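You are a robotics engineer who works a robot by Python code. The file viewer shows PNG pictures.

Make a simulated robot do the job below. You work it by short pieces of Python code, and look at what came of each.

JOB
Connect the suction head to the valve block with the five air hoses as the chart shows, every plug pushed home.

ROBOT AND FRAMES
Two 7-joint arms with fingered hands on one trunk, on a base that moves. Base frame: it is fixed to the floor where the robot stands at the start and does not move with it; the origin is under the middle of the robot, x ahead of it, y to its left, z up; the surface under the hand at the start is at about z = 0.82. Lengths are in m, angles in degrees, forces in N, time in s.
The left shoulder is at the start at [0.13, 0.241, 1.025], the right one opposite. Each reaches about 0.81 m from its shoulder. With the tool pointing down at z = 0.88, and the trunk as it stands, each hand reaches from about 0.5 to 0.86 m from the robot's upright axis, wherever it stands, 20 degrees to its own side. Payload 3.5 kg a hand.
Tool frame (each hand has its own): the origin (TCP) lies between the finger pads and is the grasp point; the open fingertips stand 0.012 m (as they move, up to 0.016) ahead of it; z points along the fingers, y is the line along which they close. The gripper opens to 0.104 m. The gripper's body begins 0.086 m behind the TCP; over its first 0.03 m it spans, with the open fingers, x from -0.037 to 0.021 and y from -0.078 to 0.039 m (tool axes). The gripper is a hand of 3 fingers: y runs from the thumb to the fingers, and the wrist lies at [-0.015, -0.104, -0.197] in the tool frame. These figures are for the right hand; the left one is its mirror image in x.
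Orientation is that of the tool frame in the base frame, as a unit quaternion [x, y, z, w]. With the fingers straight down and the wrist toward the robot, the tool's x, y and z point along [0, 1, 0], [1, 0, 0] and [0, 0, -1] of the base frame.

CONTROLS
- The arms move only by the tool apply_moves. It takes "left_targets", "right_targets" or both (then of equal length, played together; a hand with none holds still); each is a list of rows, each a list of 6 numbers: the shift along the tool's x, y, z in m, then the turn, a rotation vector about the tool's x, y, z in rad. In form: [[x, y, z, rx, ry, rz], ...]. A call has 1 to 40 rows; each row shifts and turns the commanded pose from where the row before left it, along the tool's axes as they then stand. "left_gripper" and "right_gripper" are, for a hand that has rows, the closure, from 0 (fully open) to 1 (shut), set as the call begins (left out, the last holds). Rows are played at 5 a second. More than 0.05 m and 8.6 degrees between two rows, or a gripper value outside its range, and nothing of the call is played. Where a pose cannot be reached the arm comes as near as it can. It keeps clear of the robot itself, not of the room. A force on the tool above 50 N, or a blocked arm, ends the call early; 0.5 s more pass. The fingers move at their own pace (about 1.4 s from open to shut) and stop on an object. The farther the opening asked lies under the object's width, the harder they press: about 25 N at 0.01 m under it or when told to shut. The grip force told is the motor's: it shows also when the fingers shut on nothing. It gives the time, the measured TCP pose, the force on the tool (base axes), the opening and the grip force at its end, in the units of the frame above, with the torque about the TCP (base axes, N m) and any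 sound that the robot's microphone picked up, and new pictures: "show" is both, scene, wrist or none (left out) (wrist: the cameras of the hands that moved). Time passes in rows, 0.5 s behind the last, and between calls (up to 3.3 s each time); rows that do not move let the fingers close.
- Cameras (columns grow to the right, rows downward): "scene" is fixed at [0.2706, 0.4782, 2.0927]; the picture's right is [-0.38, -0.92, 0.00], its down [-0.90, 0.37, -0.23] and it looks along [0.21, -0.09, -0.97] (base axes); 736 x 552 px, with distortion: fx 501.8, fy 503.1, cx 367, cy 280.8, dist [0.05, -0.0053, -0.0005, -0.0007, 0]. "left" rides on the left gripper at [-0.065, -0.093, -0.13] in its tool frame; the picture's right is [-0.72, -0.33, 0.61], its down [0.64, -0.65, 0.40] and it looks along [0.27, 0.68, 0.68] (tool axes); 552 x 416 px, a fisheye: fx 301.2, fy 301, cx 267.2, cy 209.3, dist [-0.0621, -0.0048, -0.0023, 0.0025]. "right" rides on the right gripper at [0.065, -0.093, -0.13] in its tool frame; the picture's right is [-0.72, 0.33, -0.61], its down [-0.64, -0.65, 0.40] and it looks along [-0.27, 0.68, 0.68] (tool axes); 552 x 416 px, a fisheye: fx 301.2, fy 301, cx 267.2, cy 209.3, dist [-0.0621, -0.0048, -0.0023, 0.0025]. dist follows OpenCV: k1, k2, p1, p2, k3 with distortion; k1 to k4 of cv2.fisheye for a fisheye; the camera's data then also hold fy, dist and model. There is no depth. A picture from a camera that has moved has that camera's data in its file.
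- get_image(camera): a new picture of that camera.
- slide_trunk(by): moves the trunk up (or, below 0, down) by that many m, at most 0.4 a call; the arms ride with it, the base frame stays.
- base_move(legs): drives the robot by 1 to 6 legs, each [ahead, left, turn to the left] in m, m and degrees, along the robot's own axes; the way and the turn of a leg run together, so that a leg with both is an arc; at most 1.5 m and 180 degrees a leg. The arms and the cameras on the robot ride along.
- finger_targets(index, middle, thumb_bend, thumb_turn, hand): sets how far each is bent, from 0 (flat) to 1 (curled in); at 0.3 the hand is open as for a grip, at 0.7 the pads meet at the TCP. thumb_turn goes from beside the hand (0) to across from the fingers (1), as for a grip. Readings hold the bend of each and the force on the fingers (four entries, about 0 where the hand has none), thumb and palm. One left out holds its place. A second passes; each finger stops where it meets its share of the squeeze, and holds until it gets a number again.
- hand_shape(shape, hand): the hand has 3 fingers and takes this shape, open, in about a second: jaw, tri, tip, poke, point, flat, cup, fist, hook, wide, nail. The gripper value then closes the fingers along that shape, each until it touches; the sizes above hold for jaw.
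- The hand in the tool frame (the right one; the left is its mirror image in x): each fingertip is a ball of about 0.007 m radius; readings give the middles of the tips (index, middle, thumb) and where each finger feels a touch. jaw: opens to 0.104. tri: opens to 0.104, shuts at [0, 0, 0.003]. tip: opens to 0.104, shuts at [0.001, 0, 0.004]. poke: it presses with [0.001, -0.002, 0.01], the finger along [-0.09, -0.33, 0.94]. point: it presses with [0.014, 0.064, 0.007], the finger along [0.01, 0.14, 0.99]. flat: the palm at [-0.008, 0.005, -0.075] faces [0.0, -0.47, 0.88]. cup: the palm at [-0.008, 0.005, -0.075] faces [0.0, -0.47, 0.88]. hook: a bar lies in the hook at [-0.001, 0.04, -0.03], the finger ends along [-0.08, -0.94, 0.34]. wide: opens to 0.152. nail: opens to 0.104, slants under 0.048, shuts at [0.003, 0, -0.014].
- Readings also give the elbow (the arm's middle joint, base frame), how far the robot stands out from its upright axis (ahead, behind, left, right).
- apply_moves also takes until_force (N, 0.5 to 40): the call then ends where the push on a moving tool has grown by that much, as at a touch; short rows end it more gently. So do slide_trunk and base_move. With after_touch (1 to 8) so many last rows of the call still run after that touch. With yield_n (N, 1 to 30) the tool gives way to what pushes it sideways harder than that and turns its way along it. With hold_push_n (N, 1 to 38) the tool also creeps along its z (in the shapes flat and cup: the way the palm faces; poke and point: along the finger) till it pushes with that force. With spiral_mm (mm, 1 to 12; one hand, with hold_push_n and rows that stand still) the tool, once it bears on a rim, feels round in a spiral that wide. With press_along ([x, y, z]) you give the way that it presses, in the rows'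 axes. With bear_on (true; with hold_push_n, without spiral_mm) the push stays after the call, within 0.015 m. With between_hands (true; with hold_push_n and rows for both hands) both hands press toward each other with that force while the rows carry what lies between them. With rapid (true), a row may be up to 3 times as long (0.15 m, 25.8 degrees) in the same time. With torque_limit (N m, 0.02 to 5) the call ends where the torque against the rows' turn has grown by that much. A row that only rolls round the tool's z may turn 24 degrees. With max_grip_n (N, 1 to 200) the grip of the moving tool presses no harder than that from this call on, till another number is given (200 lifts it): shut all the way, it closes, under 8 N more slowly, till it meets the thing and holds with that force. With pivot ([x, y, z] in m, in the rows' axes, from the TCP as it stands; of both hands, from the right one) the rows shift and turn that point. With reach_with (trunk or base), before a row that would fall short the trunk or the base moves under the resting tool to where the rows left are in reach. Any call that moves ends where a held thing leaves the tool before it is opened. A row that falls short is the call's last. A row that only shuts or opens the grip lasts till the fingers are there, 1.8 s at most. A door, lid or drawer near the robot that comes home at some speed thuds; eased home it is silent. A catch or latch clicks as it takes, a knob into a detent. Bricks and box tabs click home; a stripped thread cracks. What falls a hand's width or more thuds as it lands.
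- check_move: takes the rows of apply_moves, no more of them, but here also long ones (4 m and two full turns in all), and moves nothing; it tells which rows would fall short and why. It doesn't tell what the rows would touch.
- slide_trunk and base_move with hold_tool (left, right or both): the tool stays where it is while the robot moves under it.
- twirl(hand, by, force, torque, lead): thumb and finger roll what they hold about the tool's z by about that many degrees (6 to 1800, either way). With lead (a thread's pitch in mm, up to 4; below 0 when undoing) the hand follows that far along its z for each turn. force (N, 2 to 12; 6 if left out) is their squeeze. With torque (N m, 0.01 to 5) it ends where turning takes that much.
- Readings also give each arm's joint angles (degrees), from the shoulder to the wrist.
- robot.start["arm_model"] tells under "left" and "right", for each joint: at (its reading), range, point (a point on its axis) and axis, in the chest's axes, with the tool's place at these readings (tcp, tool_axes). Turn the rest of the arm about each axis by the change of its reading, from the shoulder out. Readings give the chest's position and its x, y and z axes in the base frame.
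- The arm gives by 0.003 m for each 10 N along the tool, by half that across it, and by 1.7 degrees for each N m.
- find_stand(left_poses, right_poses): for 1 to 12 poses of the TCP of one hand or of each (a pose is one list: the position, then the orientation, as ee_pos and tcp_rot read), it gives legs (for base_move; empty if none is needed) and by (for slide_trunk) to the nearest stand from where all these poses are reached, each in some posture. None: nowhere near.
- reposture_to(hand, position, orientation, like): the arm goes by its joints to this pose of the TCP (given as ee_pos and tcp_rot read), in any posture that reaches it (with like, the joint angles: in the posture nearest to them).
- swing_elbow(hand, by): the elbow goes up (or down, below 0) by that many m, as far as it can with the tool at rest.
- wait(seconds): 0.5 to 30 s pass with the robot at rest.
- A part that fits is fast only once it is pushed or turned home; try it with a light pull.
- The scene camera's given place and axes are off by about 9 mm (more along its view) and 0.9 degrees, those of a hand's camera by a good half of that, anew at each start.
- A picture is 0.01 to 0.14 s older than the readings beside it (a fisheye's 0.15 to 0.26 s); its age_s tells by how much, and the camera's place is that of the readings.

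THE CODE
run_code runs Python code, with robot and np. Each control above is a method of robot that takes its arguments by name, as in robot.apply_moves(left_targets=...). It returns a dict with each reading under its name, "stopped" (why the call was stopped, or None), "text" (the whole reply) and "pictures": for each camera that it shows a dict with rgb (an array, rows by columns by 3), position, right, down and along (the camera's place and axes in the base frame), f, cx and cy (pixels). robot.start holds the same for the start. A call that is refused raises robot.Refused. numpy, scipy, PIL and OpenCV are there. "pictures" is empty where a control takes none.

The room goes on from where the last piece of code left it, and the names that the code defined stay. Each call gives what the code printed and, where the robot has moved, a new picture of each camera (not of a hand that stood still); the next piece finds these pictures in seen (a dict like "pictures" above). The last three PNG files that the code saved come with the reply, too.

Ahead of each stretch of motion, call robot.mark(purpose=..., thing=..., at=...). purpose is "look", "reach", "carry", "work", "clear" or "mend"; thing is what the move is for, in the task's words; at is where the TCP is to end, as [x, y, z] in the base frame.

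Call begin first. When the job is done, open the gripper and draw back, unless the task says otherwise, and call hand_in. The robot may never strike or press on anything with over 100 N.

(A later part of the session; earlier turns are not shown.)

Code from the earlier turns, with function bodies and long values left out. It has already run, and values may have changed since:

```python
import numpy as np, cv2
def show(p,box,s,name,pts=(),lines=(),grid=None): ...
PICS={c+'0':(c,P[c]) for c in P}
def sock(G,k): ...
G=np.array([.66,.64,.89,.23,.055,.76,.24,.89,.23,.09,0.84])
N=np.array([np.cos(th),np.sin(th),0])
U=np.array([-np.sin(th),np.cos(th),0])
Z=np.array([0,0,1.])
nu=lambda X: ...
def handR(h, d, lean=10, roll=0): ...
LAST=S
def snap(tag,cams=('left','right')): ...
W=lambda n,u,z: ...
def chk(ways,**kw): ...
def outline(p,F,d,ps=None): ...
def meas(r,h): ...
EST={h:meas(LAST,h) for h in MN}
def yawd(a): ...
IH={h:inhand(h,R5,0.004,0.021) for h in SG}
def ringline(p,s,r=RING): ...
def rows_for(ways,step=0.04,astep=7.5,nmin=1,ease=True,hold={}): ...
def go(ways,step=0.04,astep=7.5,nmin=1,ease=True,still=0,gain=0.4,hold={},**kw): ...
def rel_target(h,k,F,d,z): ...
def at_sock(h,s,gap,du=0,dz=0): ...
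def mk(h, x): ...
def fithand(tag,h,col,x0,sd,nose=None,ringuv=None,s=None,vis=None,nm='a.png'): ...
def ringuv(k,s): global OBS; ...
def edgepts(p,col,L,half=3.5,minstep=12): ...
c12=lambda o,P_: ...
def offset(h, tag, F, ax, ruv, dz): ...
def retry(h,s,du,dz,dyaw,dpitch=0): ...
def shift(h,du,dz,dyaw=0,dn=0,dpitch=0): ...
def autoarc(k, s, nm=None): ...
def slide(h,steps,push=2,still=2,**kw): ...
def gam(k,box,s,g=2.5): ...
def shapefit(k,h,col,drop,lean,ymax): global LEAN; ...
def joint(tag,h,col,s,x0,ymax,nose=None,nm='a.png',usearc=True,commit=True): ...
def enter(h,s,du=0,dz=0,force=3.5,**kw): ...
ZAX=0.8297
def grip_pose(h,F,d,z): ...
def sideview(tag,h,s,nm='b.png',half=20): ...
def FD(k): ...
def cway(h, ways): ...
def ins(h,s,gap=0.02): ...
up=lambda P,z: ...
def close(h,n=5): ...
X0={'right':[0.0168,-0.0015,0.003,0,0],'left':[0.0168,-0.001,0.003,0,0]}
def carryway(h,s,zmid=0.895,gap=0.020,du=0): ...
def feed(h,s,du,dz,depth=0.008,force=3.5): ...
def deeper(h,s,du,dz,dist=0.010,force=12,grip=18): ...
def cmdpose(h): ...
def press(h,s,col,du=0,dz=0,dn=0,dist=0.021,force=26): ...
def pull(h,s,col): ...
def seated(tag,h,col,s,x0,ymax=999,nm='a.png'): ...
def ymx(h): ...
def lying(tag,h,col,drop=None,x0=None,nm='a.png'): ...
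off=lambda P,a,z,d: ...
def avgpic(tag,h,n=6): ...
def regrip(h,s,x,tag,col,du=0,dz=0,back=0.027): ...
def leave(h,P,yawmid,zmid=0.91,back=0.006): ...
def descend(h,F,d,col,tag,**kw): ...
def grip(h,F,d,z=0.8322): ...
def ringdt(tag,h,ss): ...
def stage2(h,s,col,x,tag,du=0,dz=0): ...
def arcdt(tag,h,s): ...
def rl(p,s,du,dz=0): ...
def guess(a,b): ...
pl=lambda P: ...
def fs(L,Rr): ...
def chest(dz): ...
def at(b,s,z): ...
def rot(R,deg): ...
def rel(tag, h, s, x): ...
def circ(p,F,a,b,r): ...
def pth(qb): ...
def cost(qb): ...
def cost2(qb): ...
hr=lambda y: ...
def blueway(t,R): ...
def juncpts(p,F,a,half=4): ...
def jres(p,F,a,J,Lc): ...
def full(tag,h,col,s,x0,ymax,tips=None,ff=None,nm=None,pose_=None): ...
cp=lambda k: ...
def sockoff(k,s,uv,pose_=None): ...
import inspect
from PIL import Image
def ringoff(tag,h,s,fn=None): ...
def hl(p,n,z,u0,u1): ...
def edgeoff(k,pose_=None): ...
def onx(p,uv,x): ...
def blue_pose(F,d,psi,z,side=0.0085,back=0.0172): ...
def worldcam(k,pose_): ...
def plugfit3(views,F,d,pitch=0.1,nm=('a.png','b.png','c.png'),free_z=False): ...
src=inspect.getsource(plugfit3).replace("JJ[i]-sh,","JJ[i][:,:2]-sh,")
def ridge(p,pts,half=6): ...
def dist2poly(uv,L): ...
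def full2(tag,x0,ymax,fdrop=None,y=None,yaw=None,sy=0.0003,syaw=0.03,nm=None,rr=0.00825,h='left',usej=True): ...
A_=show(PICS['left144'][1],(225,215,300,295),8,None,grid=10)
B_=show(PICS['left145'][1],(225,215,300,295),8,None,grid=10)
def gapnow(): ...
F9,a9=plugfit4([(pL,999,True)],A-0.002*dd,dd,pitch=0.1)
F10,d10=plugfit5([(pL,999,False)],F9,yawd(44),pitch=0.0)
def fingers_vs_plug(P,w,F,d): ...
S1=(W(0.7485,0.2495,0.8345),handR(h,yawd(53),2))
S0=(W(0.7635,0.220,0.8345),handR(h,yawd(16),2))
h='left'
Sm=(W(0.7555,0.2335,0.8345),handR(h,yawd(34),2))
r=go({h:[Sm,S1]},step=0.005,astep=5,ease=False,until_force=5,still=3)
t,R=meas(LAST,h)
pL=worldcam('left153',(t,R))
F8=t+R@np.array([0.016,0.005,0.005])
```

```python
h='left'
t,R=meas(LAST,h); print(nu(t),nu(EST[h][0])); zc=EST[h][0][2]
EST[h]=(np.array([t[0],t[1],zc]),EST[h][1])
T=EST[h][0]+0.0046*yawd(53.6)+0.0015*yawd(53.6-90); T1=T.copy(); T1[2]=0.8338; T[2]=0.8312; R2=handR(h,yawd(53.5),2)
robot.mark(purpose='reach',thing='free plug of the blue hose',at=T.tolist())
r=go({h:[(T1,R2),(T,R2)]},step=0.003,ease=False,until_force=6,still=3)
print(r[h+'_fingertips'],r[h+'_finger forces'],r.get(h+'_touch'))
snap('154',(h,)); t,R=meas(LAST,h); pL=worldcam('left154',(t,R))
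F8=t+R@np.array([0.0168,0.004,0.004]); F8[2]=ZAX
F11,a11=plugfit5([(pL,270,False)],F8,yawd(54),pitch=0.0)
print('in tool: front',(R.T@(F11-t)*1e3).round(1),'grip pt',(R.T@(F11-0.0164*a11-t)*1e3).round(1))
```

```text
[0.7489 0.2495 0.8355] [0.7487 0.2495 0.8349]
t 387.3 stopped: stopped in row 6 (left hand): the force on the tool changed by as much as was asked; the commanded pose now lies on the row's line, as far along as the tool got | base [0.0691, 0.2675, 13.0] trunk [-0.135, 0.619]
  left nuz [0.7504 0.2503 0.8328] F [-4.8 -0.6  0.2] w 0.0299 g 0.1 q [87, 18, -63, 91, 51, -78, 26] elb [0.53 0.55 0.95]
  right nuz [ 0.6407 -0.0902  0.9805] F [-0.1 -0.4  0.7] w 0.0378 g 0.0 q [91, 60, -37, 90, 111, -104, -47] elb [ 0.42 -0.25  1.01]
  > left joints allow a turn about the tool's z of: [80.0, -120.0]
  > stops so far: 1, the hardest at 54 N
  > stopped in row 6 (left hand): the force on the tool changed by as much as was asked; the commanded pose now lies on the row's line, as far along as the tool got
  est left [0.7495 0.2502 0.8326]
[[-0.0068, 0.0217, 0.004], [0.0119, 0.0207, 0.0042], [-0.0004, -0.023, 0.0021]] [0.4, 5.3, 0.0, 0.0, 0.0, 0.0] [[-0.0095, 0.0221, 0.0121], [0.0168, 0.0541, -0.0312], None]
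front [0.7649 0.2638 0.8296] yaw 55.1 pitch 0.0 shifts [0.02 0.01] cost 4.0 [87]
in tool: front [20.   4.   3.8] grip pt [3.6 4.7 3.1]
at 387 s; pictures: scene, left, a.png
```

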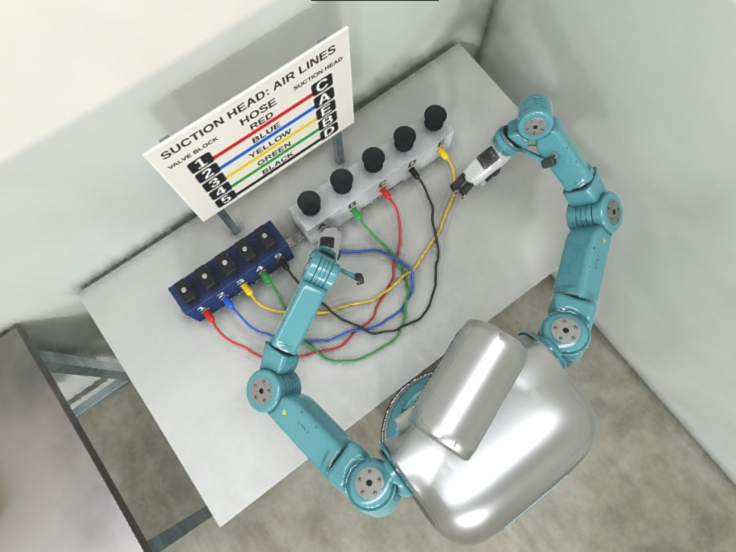

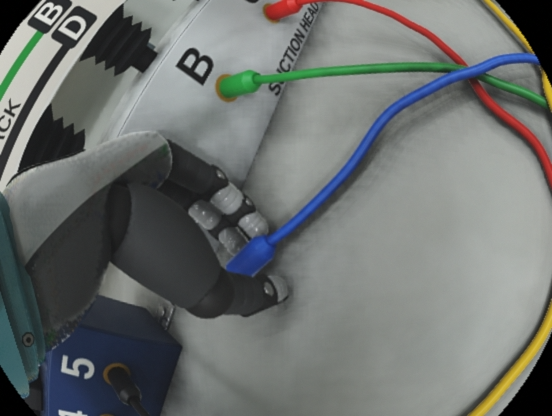

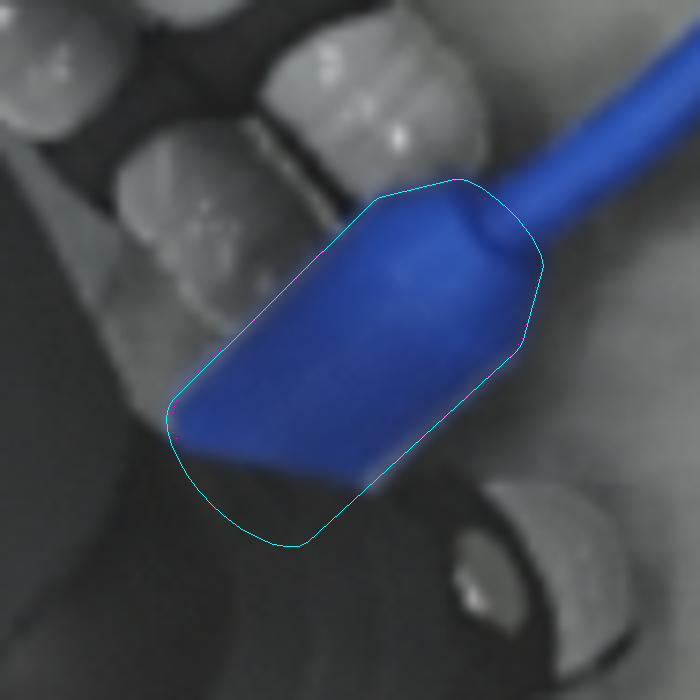

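```python
h='left'
EST[h]=cmdpose(h); t,R=EST[h]; print(nu(t))
T=t-0.0052*N+0.0068*U; T1=t-0.004*N+0.002*U+0.0006*Z; T2=T+0.0004*Z; T=T-0.0004*Z; R2=handR(h,yawd(54.5),2)
robot.mark(purpose='mend',thing='knuckle off the head, fingers to the blue plug',at=T.tolist())
r=go({h:[(T1,R),(T2,R2),(T,R2)]},step=0.003,ease=False,still=3)
print(r[h+'_fingertips'],r[h+'_finger forces'],r.get(h+'_touch'))
snap('155',(h,)); t,R=meas(LAST,h); pL=worldcam('left155',(t,R))
F8=t+R@np.array([0.0175,0.005,0.004]); F8[2]=ZAX
F11,a11=plugfit5([(pL,270,False)],F8,yawd(55),pitch=0.0)
print('in tool: front',(R.T@(F11-t)*1e3).round(1),'grip pt',(R.T@(F11-0.0164*a11-t)*1e3).round(1))
```

```text
[0.7516 0.2502 0.8326]
t 388.8 stopped: None | base [0.0691, 0.2675, 13.0] trunk [-0.135, 0.619]
  left nuz [0.7458 0.257  0.8322] F [-0.4  0.7  2.1] w 0.0267 g 0.1 q [86, 19, -63, 93, 51, -79, 28] elb [0.54 0.56 0.94]
  right nuz [ 0.641  -0.0903  0.9802] F [-0.4 -0.5 -0.2] w 0.0378 g 0.1 q [91, 60, -37, 90, 111, -104, -47] elb [ 0.42 -0.25  1.01]
  > left joints allow a turn about the tool's z of: [90.0, -120.0]
  > stops so far: 1, the hardest at 54 N
  err left [-0.8  0.4  0.3] [0.   0.2  0.25] ff [1.4, 0.1, 0.0, 0.0, 0.5, 0.0]
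[[-0.0068, 0.0217, 0.004], [0.0122, 0.0214, 0.0045], [0.0, -0.0221, 0.0029]] [1.4, 0.1, 0.0, 0.0, 0.5, 0.0] [[-0.01, 0.0219, 0.0117], None, [-0.0048, -0.0251, 0.0117]]
front [0.7593 0.2688 0.8295] yaw 56.4 pitch -0.0 shifts [0.05 0.02] cost 5.8 [98]
in tool: front [17.1  4.6  3.5] grip pt [0.7 5.  2.9]
at 389 s; pictures: scene, left, a.png
```

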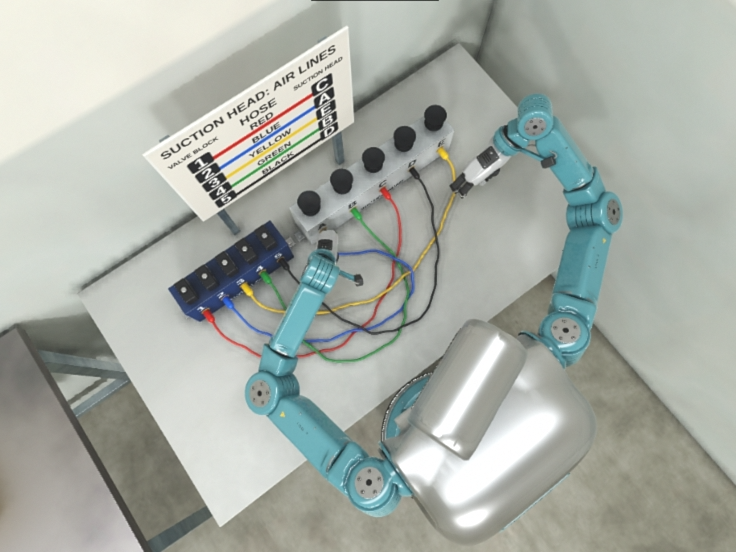

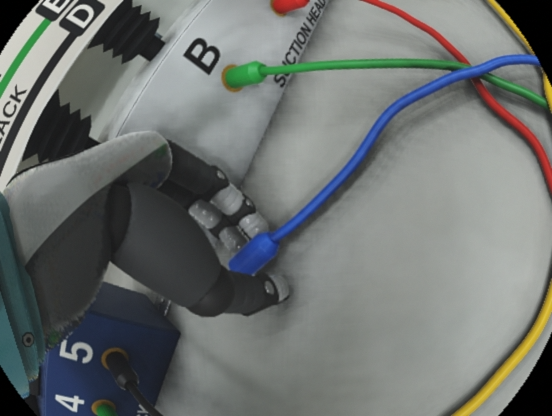

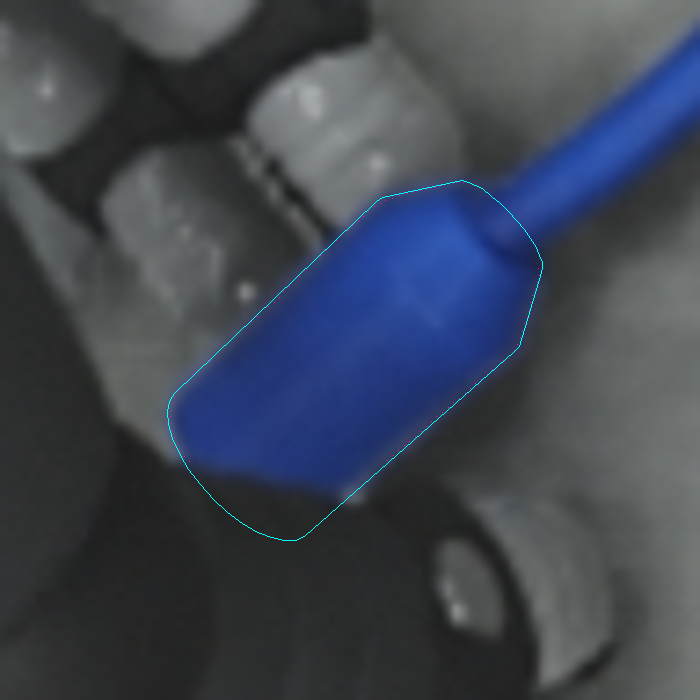

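```python
h='left'
robot.mark(purpose='reach',thing='free plug of the blue hose',at=EST[h][0].tolist())
r=close(h,6); print(r.get(h+'_touch'))
snap('156',(h,)); t,R=meas(LAST,h); print(nu(t))
xg=full2('156',[0.0168,-0.001,0.003,0,0],263,fdrop=t[2]-ZAX,nm='a.png')
full2('156',[0.0168,-0.001,0.003,0,0],263,fdrop=t[2]-ZAX,yaw=0,syaw=0.005)
full('156',h,'blu','A',xg,263)
```

```text
t 390.3 stopped: None | base [0.0691, 0.2675, 13.0] trunk [-0.135, 0.619]
  left nuz [0.7455 0.257  0.8319] F [-0.4  0.1  1.2] w 0.013 g 9.6 q [86, 19, -63, 93, 51, -79, 28] elb [0.53 0.56 0.94]
  right nuz [ 0.641  -0.0902  0.9803] F [0.5 0.4 0.1] w 0.0378 g 0.0 q [91, 60, -37, 90, 111, -104, -47] elb [ 0.42 -0.25  1.01]
  > left joints allow a turn about the tool's z of: [90.0, -120.0]
  > stops so far: 1, the hardest at 54 N
[[-0.0066, 0.0147, 0.004], [0.0106, 0.0139, 0.0039], [-0.0002, -0.0132, 0.0029]] [6.8, 3.4, 0.0, 0.0, 10.7, 0.1]
[[-0.0063, 0.0087, 0.004], [0.0108, 0.0087, 0.0031], [0.0001, -0.0086, 0.0038]]
[0.7453 0.2575 0.8321]
left156 back 16.5 y -1.4 drop 1.2 yaw -1.1 pitch 4.3 front drop 2.4 nose y -2.0 drop 3.6 cost 4.8 60 18 nose px [226.7 290.8]
left156 back 16.3 y -1.5 drop 1.1 yaw -0.0 pitch 4.9 front drop 2.5 nose y -1.5 drop 3.7 cost 5.2 61 19 nose px [226.9 290. ]
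left156 back 17.6 y 0.9 drop 3.7 yaw -0.0 pitch 5.1 | fingers y 1.0 yaw -4.2 n 59 19 res 0.2
   nose-hole [-36.7  44.1 -44. ] world yaw 46.5, nose up -5.1
at 390 s; pictures: scene, left, a.png
```

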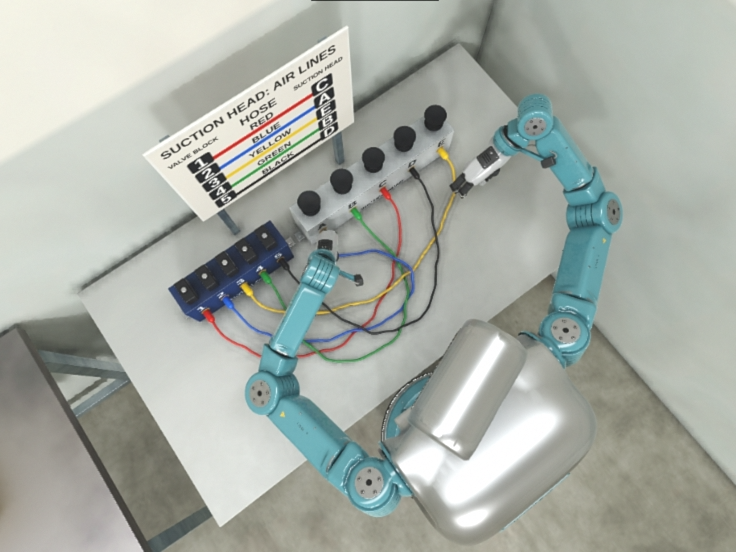

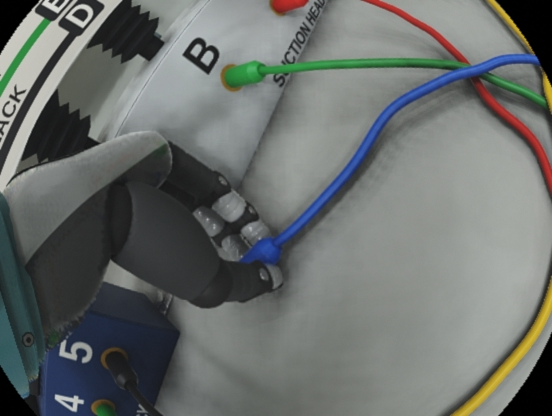

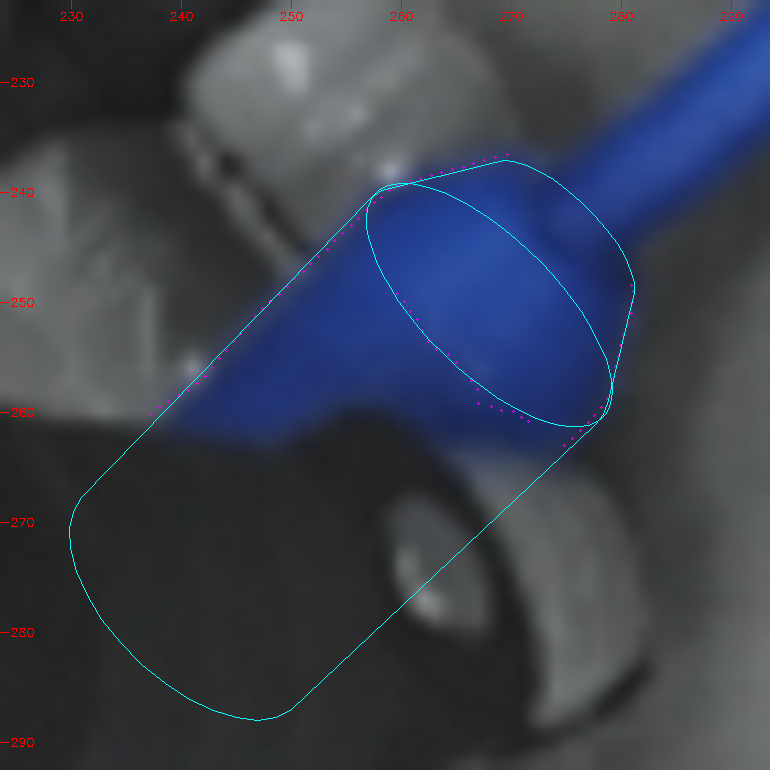

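```python
t,R=meas(LAST,'left')
for yw in(-2,-3,-4.3,-5.5):
    xg=full2('156',[0.0168,-0.001,0.003,0,0],263,fdrop=0.0027,yaw=yw,syaw=0.004,nm='a.png' if yw==-4.3 else None)
    full2('156',[0.0168,-0.001,0.003,0,0],263,fdrop=0.0027,yaw=yw,syaw=0.004,usej=False)
print('seated'); seated('156','left','blu','A',X0['left'],262,nm=None)
print('earlier good grips, same method'); 
for tag,col,s_ in(('62','blu','2'),('72','gre','4')): seated(tag,'left',col,s_,X0['left'],262,nm=None)
A_=show(PICS['left156'][1],(225,215,300,295),8,None,grid=10);B_=show(PICS['left62'][1],(225,215,300,295),8,None,grid=10)
Image.fromarray(np.hstack([A_,B_])).save('b.png')
```

```text
left156 back 16.8 y -1.1 drop 1.6 yaw -2.0 pitch 3.8 front drop 2.7 nose y -2.2 drop 3.7 cost 4.4 59 17 nose px [226.6 291.3]
left156 back 16.7 y -0.8 drop 1.9 yaw -2.0 pitch 2.9 front drop 2.7 nose y -1.9 drop 3.5 cost 2.8 60 18 nose px [226.3 290.9]
left156 back 16.9 y -1.1 drop 1.7 yaw -2.9 pitch 3.4 front drop 2.7 nose y -2.7 drop 3.6 cost 5.0 58 17 nose px [226.6 292.1]
left156 back 16.9 y -0.5 drop 2.2 yaw -3.0 pitch 1.9 front drop 2.7 nose y -2.2 drop 3.2 cost 2.1 59 16 nose px [225.9 291.3]
left156 back 17.1 y -1.0 drop 1.8 yaw -4.2 pitch 3.0 front drop 2.7 nose y -3.4 drop 3.4 cost 6.9 58 17 nose px [226.5 293. ]
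Traceback (most recent call last):
  File "code241", line 4, in <module>
    full2('156',[0.0168,-0.001,0.003,0,0],263,fdrop=0.0027,yaw=yw,syaw=0.004,usej=False)
    ~~~~~^^^^^^^^^^^^^^^^^^^^^^^^^^^^^^^^^^^^^^^^^^^^^^^^^^^^^^^^^^^^^^^^^^^^^^^^^^^^^^^
  File "code226", line 6, in full2
    J=juncpts(p,F,a,half=5 if half==5 else 3); J=J[J[:,1]<ymax+1]
                                                   ~^^^^^
IndexError: too many indices for array: array is 1-dimensional, but 2 were indexed
at 390 s; pictures: a.png
```

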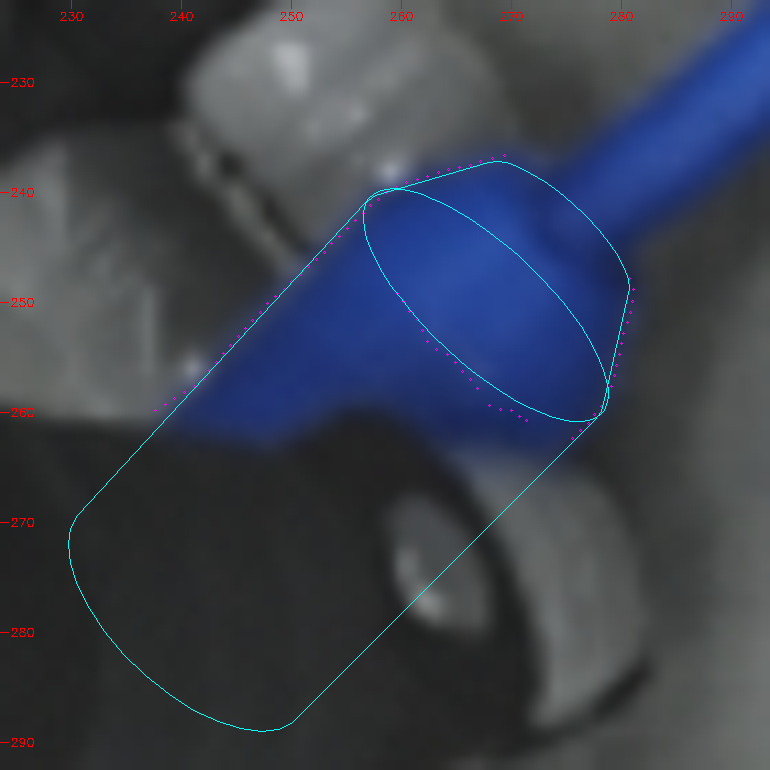

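```python
h='left'; s='A'
xg=np.array([0.0170,-0.0003,0.0024,np.radians(-3.7),np.radians(1.2)]); IH[h]=mk(h,xg)
t,R=EST[h]; E=at_sock(h,s,0.020); E2=at_sock(h,s,0.031,0.001,0.001)
way=[(t+0.010*Z-0.0015*N,R),(W(0.744,0.247,0.861),handR(h,yawd(31),2)),(E2[0],handR(h,yawd(4),2)),E]
rw=rows_for({h:way},step=0.02,astep=7); c=robot.check_move(**rw); print(c['text'])
if 'every row is in reach' in c['text']:
    robot.mark(purpose='carry',thing='blue plug to port A',at=E[0].tolist())
    r=go({h:way},step=0.02,astep=7,still=3)
    print(r[h+'_fingertips'],r[h+'_finger forces'],r.get(h+'_touch'))
    snap('157',(h,))
    for yw in(-3.7,-5.5):
        x1=full2('157',xg,262,y=-0.0003,yaw=yw,syaw=0.005,nm='a.png'); rel('157',h,s,x1)
    full2('157',xg,262,y=-0.0003,yaw=-4,syaw=0.1)
    A_=show(PICS['left156'][1],(225,215,300,295),8,None,grid=10);B_=show(PICS['left157'][1],(225,215,300,295),8,None,grid=10)
    Image.fromarray(np.hstack([A_,B_])).save('b.png')
```

```text
every row is in reach
left fingertips at the last pose, as now bent (base frame): [[0.689, 0.391, 0.867], [0.706, 0.394, 0.868], [0.69, 0.418, 0.868]]
t 393.2 stopped: None | base [0.0691, 0.2675, 13.0] trunk [-0.135, 0.619]
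  left nuz [0.7656 0.241  0.8714] F [-0.3  0.5 -0.2] w 0.0132 g 9.9 q [95, 7, -55, 56, 87, -84, -51] elb [0.55 0.5  0.99]
  right nuz [ 0.6412 -0.0902  0.9802] F [ 0.5  0.8 -0.7] w 0.0378 g 0.1 q [91, 60, -37, 90, 111, -104, -47] elb [ 0.42 -0.25  1.01]
  > left joints allow a turn about the tool's z of: [20.0, -170.0]
  > stops so far: 1, the hardest at 54 N
  err left [ 0.   1.6 -0.7] [-0.08  0.16  0.47] ff [6.5, 3.0, 0.0, 0.1, 9.2, 0.0]
[[-0.0051, 0.0137, 0.0036], [0.0105, 0.0129, 0.0042], [-0.0002, -0.0132, 0.0029]] [6.5, 3.0, 0.0, 0.1, 9.2, 0.0] [[-0.0059, 0.0085, 0.0027], [0.0116, 0.0079, 0.0035], [0.0001, -0.0076, 0.0033]]
left157 back 16.9 y -0.2 drop 2.6 yaw -3.7 pitch 2.4 front drop 3.3 nose y -2.3 drop 3.9 cost 4.7 58 25 nose px [226.9 291.6]
left157 A ring shift [1.42 0.67] 30
nose - ring px [ 6.3  -3.48] J [[-0.92, 0.44, -1.18], [0.88, 1.22, -0.28]] est [-5.1  0.7 -1.2]
  n -5 -> u,z [ 0.45 -1.29]
  n 0 -> u,z [-4.49 -7.04]
  n 0.5 -> u,z [-4.98 -7.61]
  n 1 -> u,z [-5.48 -8.19]
left157 back 17.0 y -0.3 drop 2.6 yaw -5.5 pitch 1.4 front drop 3.0 nose y -3.3 drop 3.4 cost 2.8 57 21 nose px [226.5 292.9]
left157 A ring shift [1.42 0.67] 30
nose - ring px [ 5.98 -2.24] J [[-0.92, 0.44, -1.18], [0.88, 1.22, -0.28]] est [-5.   1.7 -0.6]
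  n -5 -> u,z [ 1.63 -0.57]
  n 0 -> u,z [-3.31 -6.32]
  n 0.5 -> u,z [-3.8  -6.89]
  n 1 -> u,z [-4.29 -7.47]
left157 back 17.0 y -0.3 drop 2.6 yaw -4.5 pitch 1.8 front drop 3.1 nose y -2.8 drop 3.6 cost 4.3 59 24 nose px [226.6 292.2]
at 393 s; pictures: scene, left, a.png, b.png
```

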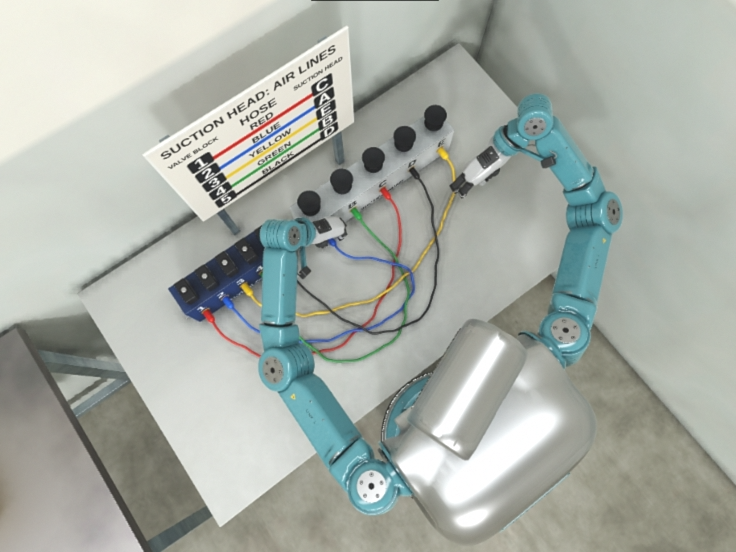

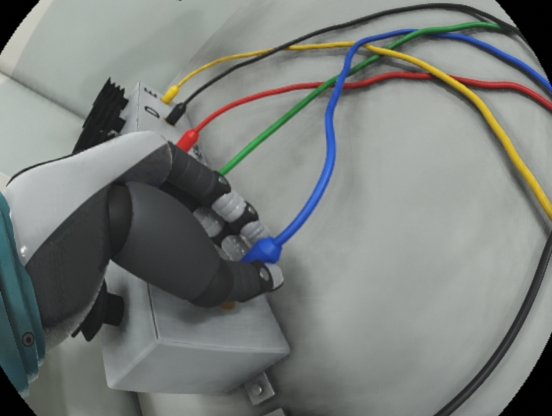

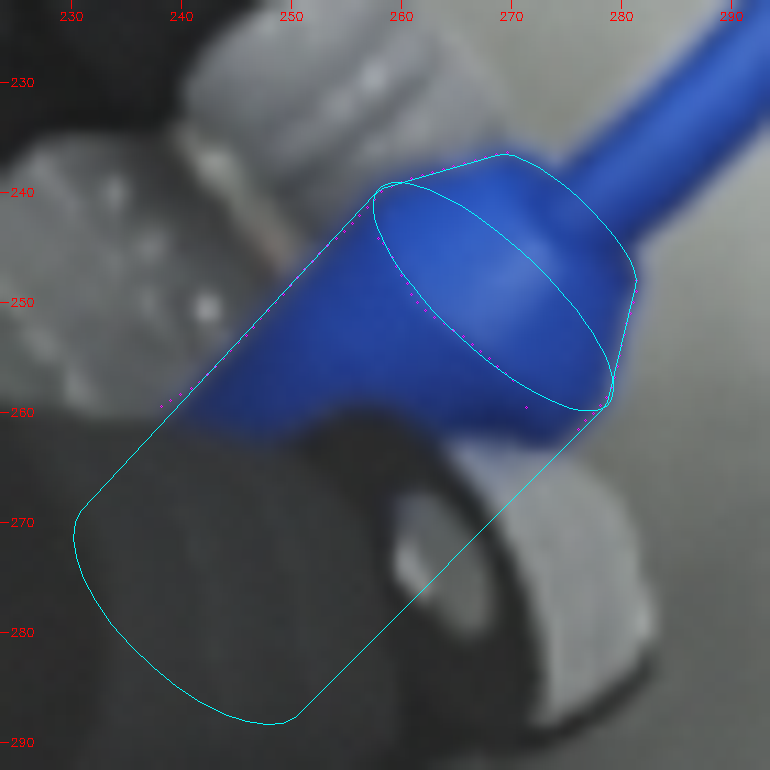

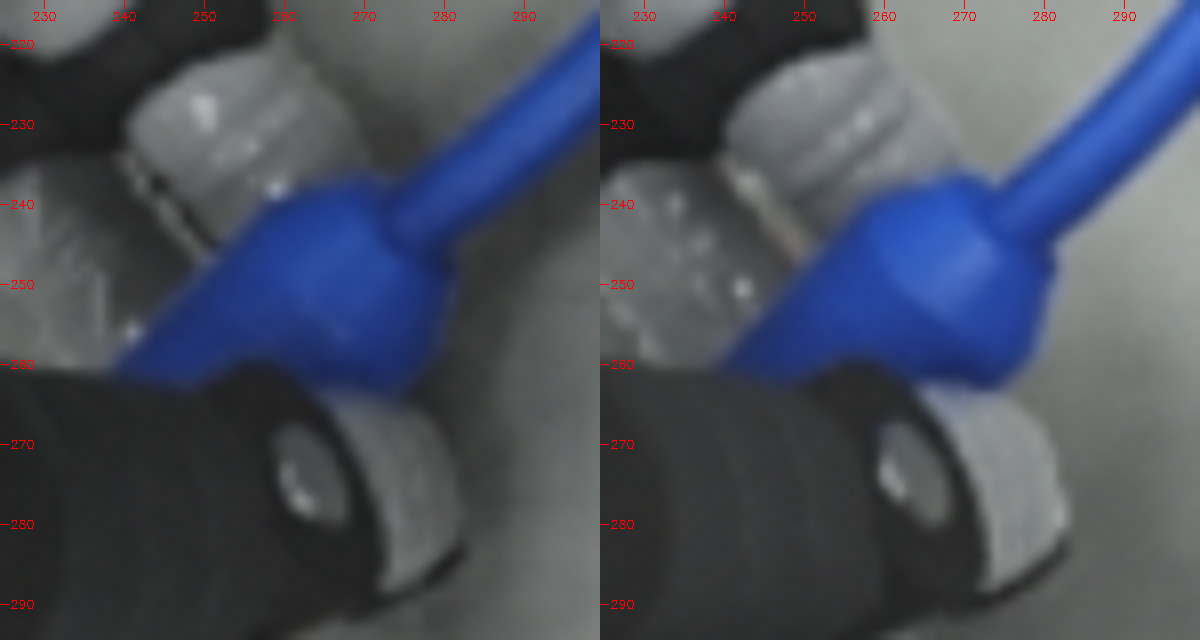

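```python
h='left'; s='A'
x1=np.array([0.0170,-0.0003,0.0026,np.radians(-4.6),np.radians(1.8)]); IH[h]=mk(h,x1)
r=feed(h,s,0.0005,0.0002)
snap('158',(h,)); x2=full2('158',x1,262,y=-0.0003,yaw=-4.6,nm='a.png')
t,R=meas(LAST,h); g2=-(t+R@mk(h,x2)[0]-sock(G,s))@N; print('gap',g2,r.get(h+'_touch'))
try: rel('158',h,s,x2)
except Exception as e: print(e)
```

```text
t 395.6 stopped: stopped in row 9 (left hand): the force on the tool changed by as much as was asked; the commanded pose now lies on the row's line, as far along as the tool got | base [0.0691, 0.2675, 13.0] trunk [-0.135, 0.619]
  left nuz [0.7753 0.2393 0.8721] F [-1.   0.2 -0.5] w 0.0127 g 10.5 q [97, 5, -54, 50, 87, -84, -55] elb [0.56 0.49 1.  ]
  right nuz [ 0.6411 -0.0902  0.9802] F [-0.8  0.3  0.5] w 0.0378 g 0.1 q [91, 60, -37, 90, 111, -104, -47] elb [ 0.42 -0.25  1.01]
  > left joints allow a turn about the tool's z of: [10.0, -170.0]
  > stops so far: 1, the hardest at 54 N
  > stopped in row 9 (left hand): the force on the tool changed by as much as was asked; the commanded pose now lies on the row's line, as far along as the tool got
  est left [0.775  0.2392 0.8723]
   left front - socket (mm) [-10.2   0.4  -0. ] F [-1.   0.2 -0.5] M [ 0.02 -0.01  0.03] tips [[-0.0051, 0.0137, 0.0036], [0.0105, 0.0129, 0.0042], [-0.0002, -0.0132, 0.0029]] [6.3, 3.0, 0.0, 0.1, 9.8, 0.0]
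left158 back 16.8 y -0.2 drop 2.7 yaw -6.0 pitch 1.1 front drop 3.0 nose y -3.5 drop 3.2 cost 3.2 59 25 nose px [226.7 292.9]
gap 0.010324805503204389 [[-0.0056, 0.009, 0.0026], [0.0109, 0.0074, 0.0039], [-0.0012, -0.0075, 0.0035]]
no arc
unsupported operand type(s) for -: 'float' and 'NoneType'
at 396 s; pictures: scene, left, a.png
```

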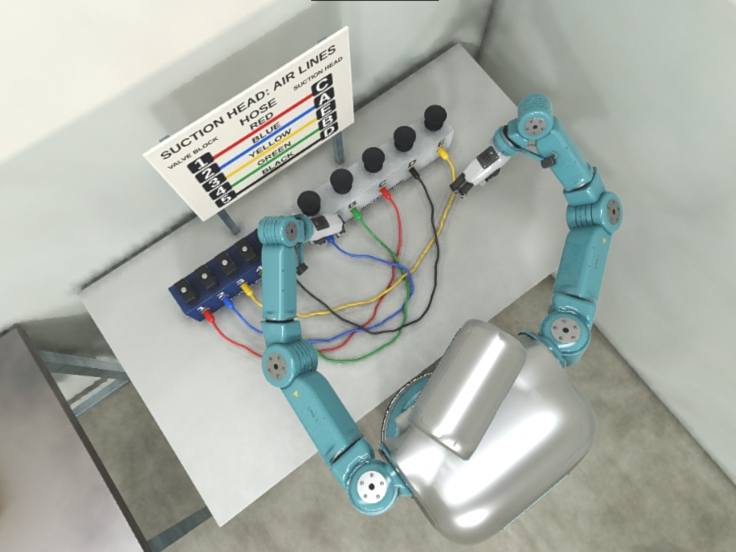

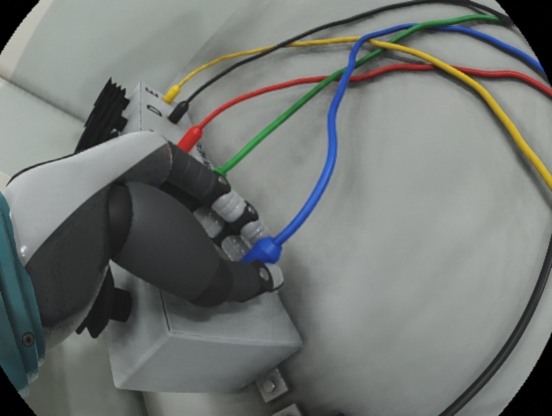

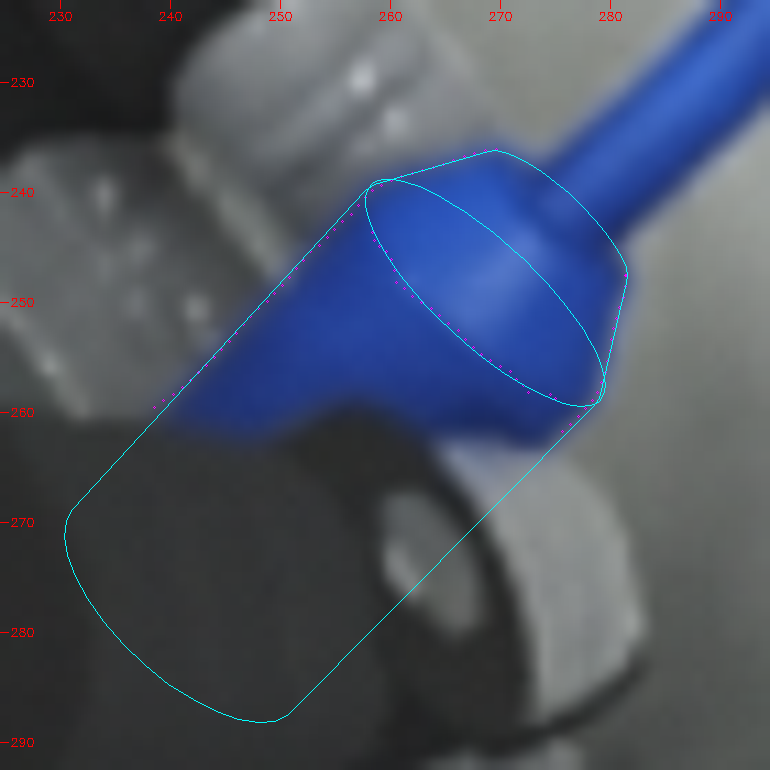

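```python
h='left'; s='A'
IH[h]=mk(h,x2)
r=deeper(h,s,0,0,dist=0.011,force=13)
snap('159',(h,)); x3=full2('159',x2,262,y=-0.0003,yaw=-5,nm='a.png')
t,R=meas(LAST,h); F,a=mk(h,x3); print('front-socket',(nu(t+R@F-sock(G,s))*1e3).round(1),'world yaw',np.degrees((R@a)@U).round(1),'up',np.degrees((R@a)[2]).round(1),r.get(h+'_touch'))
```

```text
t 397.4 stopped: None | base [0.069, 0.2675, 13.0] trunk [-0.135, 0.619]
  left nuz [0.782  0.2396 0.8728] F [-12.1   1.1  -1.5] w 0.0122 g 18.4 q [98, 2, -54, 44, 88, -85, -59] elb [0.56 0.47 1.  ]
  right nuz [ 0.6403 -0.0904  0.9804] F [ 0.5 -0.7 -0.4] w 0.0378 g 0.0 q [91, 60, -37, 90, 111, -104, -47] elb [ 0.42 -0.25  1.01]
  > left joints allow a turn about the tool's z of: [10.0, -160.0]
  > stops so far: 1, the hardest at 54 N
  err left [-4.7 -0.6  0.1] [-0.05  0.43 -0.2 ] ff [10.6, 4.3, 0.0, 0.0, 17.0, 0.0]
   left front - socket (mm) [-4.  0.  0.] F [-12.1   1.1  -1.5] M [-0.01  0.06  0.03] tips [[-0.0067, 0.0139, 0.0035], [0.0108, 0.0119, 0.0028], [-0.0015, -0.0135, 0.0026]] [10.6, 4.3, 0.0, 0.0, 17.0, 0.0]
left159 back 15.2 y -0.2 drop 2.9 yaw -6.6 pitch 1.1 front drop 3.2 nose y -3.7 drop 3.5 cost 3.6 63 26 nose px [228.7 291.8]
front-socket [-5.7  0.1 -0.2] world yaw 2.0 up -0.0 [[-0.0078, 0.0094, 0.0044], [0.0102, 0.007, 0.0027], [-0.002, -0.0073, 0.0031]]
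at 397 s; pictures: scene, left, a.png
```

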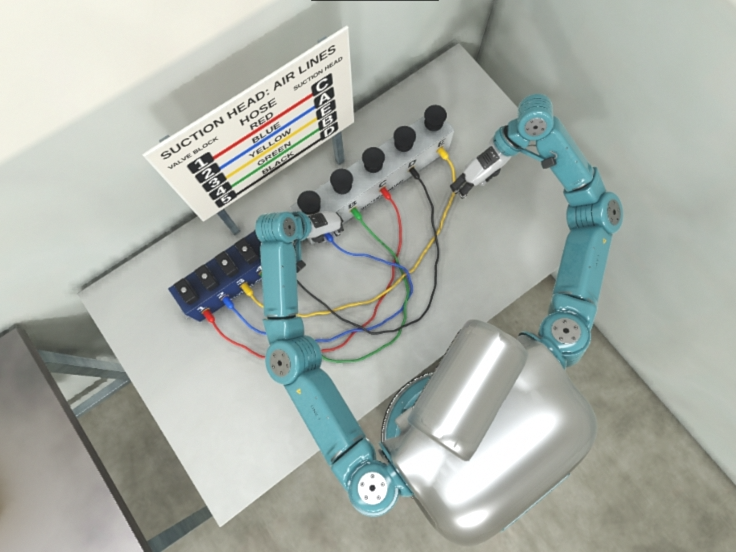

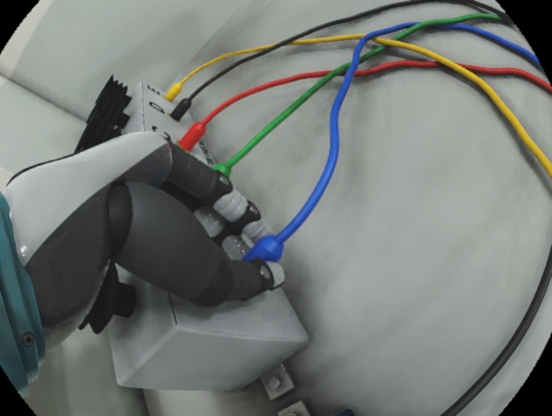

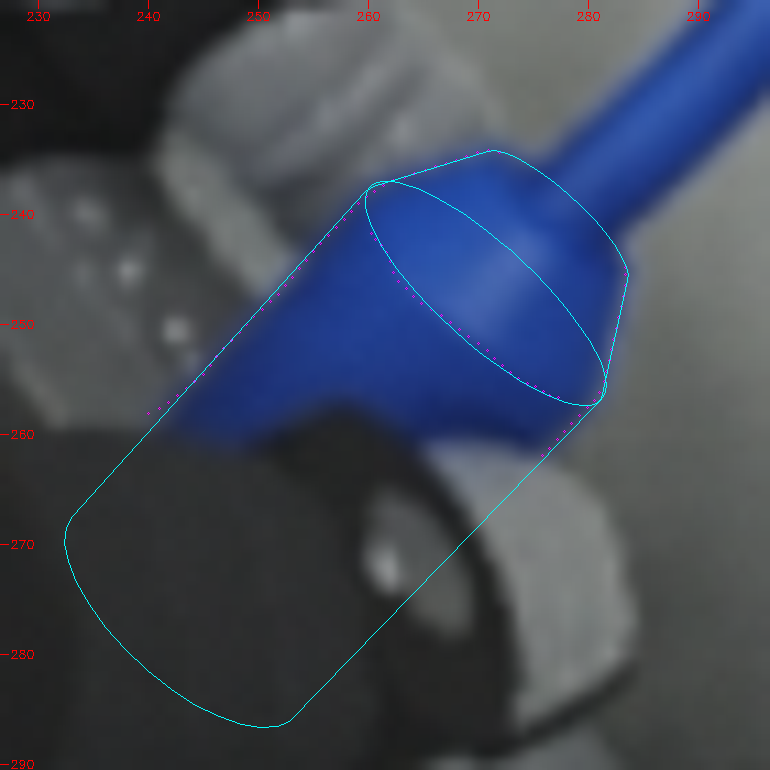

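```python
h='left'; s='A'
x4=regrip(h,s,x3,'160','blu',du=-0.0017,dz=0.0,back=0.027)
x5=full2('160',[0.027,-0.001,0.003,0,0],270,y=-0.001,sy=0.003,yaw=-2,syaw=0.03,fdrop=None,nm='b.png')
t,R=meas(LAST,h); print(nu(t),LAST[h+'_fingertips'])
```

```text
t 398.7 stopped: None | base [0.0691, 0.2675, 13.0] trunk [-0.135, 0.619]
  left nuz [0.7679 0.2374 0.8723] F [ 0.3  0.3 -0.4] w 0.0233 g 0.1 q [95, 7, -55, 56, 85, -83, -48] elb [0.55 0.49 0.99]
  right nuz [ 0.6414 -0.0902  0.9806] F [ 0.5 -0.4  0.8] w 0.0378 g 0.0 q [91, 60, -37, 90, 111, -104, -47] elb [ 0.42 -0.25  1.01]
  > left joints allow a turn about the tool's z of: [20.0, -160.0]
  > stops so far: 1, the hardest at 54 N
  err left [-1.7  0.4 -0.7] [ 0.28 -0.69 -0.08] ff [0.0, 0.0, 0.0, 0.1, 0.1, 0.0]
left160 back 26.3 y -0.6 drop 3.5 yaw -1.1 pitch 0.7 n 45 res 0.14
   front-socket [-7.1 -1.  -1.3] world yaw 1.1, nose up -0.4
left160 back 26.7 y 0.2 drop 4.3 yaw -2.2 pitch 0.5 front drop 4.5 nose y -1.3 drop 4.6 cost 5.6 48 25 nose px [217.7 298.5]
[0.7679 0.2372 0.8716] [[-0.006, 0.0193, 0.003], [0.0108, 0.0188, 0.0033], [-0.0006, -0.0204, 0.0033]]
at 399 s; pictures: scene, left, a.png, b.png
```

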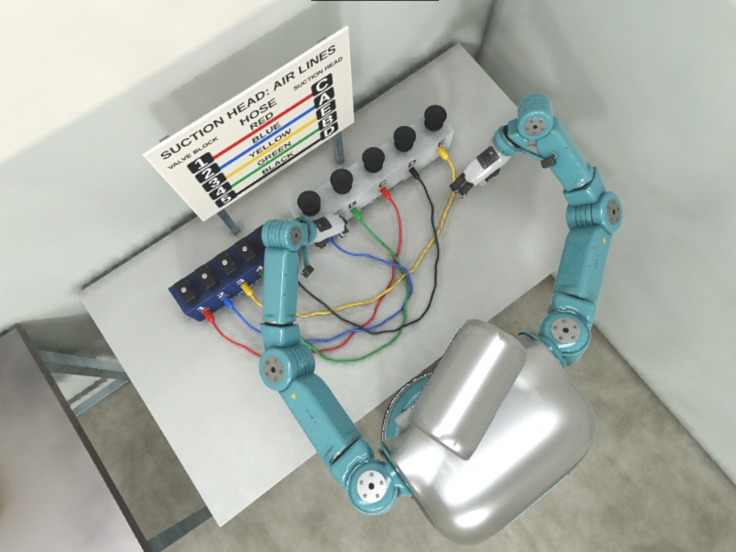

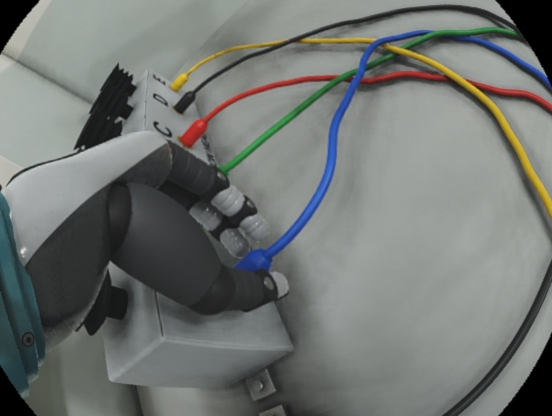

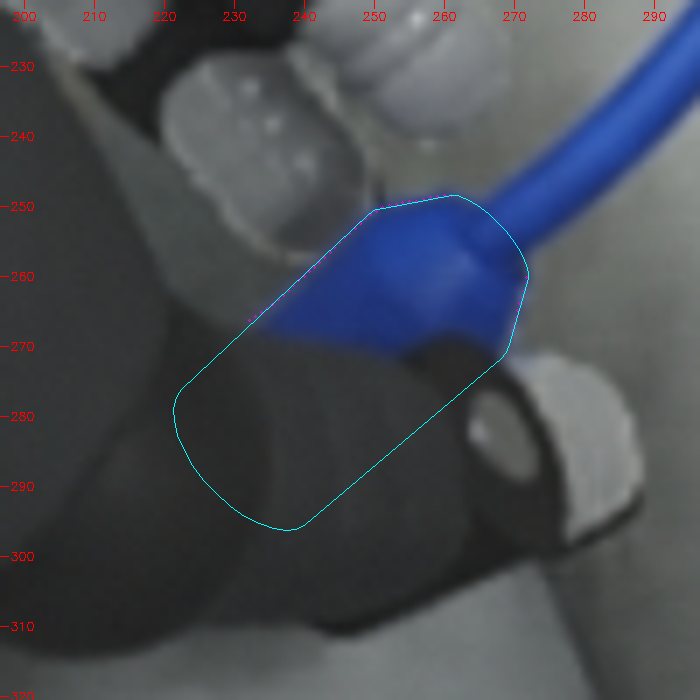

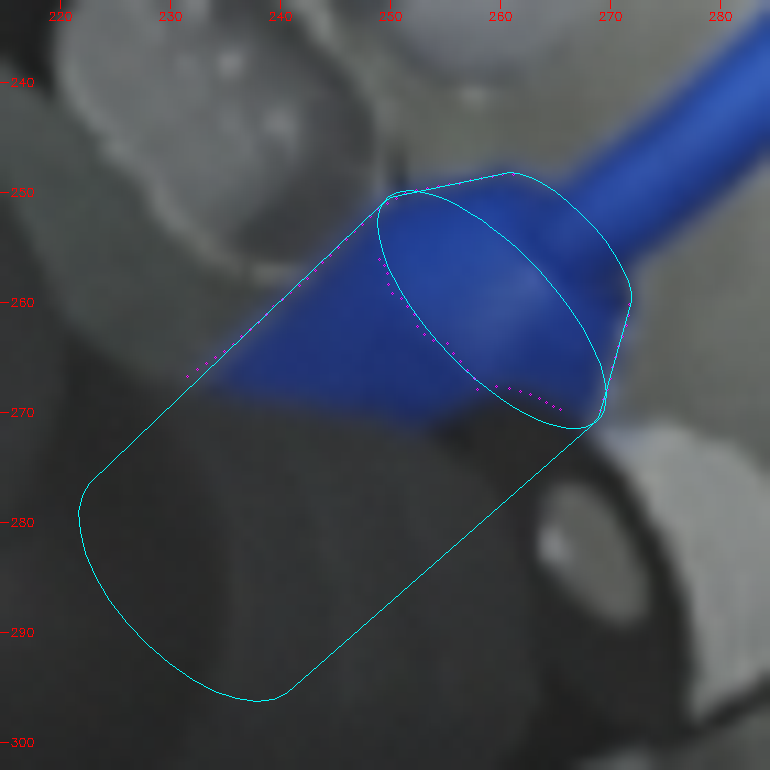

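```python
h='left'; s='A'
t,R=EST[h]; c=cway(h,[(t+0.032*N,R)])
if 'every row is in reach' in c['text']:
    r=press(h,s,'blue',du=0.0,dz=0.0,dn=0.0003,dist=0.031,force=34)
    snap('161',(h,)); x6=seated('161',h,'blu',s,[0.0255,-0.001,0.003,0,0],264)
```

```text
left every row is in reach
left fingertips at the last pose, as now bent (base frame): [[0.725, 0.391, 0.868], [0.742, 0.395, 0.869], [0.722, 0.431, 0.869]]
t 400.5 stopped: None | base [0.0691, 0.2675, 13.0] trunk [-0.135, 0.619]
  left nuz [0.7689 0.2375 0.8733] F [-4.6  0.6 -0.2] w 0.0062 g 25.2 q [95, 6, -55, 56, 86, -83, -48] elb [0.55 0.5  0.99]
  right nuz [ 0.6411 -0.0901  0.9808] F [ 0.1 -0.5  0.4] w 0.0378 g 0.1 q [91, 60, -37, 90, 111, -104, -47] elb [ 0.42 -0.25  1.01]
  > left joints allow a turn about the tool's z of: [20.0, -160.0]
  > stops so far: 1, the hardest at 54 N
  err left [-0.9  0.5  1.1] [ 0.12 -0.39 -0.03] ff [7.9, 9.6, 0.0, 0.0, 19.0, 0.1]
t 402.5 stopped: stopped in row 8 (left hand): the force on the tool changed by as much as was asked; the commanded pose now lies on the row's line, as far along as the tool got | base [0.0693, 0.2675, 13.0] trunk [-0.135, 0.619]
  left nuz [0.7706 0.2351 0.8714] F [-11.2   1.3   1.8] w 0.0044 g 25.2 q [96, 5, -54, 52, 86, -84, -50] elb [0.55 0.49 0.99]
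  right nuz [ 0.6404 -0.0912  0.9817] F [ 0.4 -0.7  0.5] w 0.0378 g 0.1 q [91, 60, -37, 90, 111, -104, -47] elb [ 0.42 -0.25  1.01]
  > left joints allow a turn about the tool's z of: [20.0, -160.0]
  > stops so far: 1, the hardest at 54 N
  > stopped in row 8 (left hand): the force on the tool changed by as much as was asked; the commanded pose now lies on the row's line, as far along as the tool got
  est left [0.7706 0.2354 0.8724]
   left front - socket (mm) [-14.9  -1.9  -0.3] F [-11.2   1.3   1.8] M [-0.01  0.06 -0.05] tips [[-0.0075, 0.0065, 0.0041], [0.0104, 0.011, 0.0037], [-0.0046, -0.0124, 0.003]] [14.9, 9.4, 0.0, 0.1, 23.1, 0.1]
left161 back 25.7 y -0.5 drop 2.9 yaw 0.1 pitch -0.1 n 19 res 0.16
   front-socket [-6.  -3.6 -0.2] world yaw -0.7, nose up -0.1
at 402 s; pictures: scene, left, a.png
```

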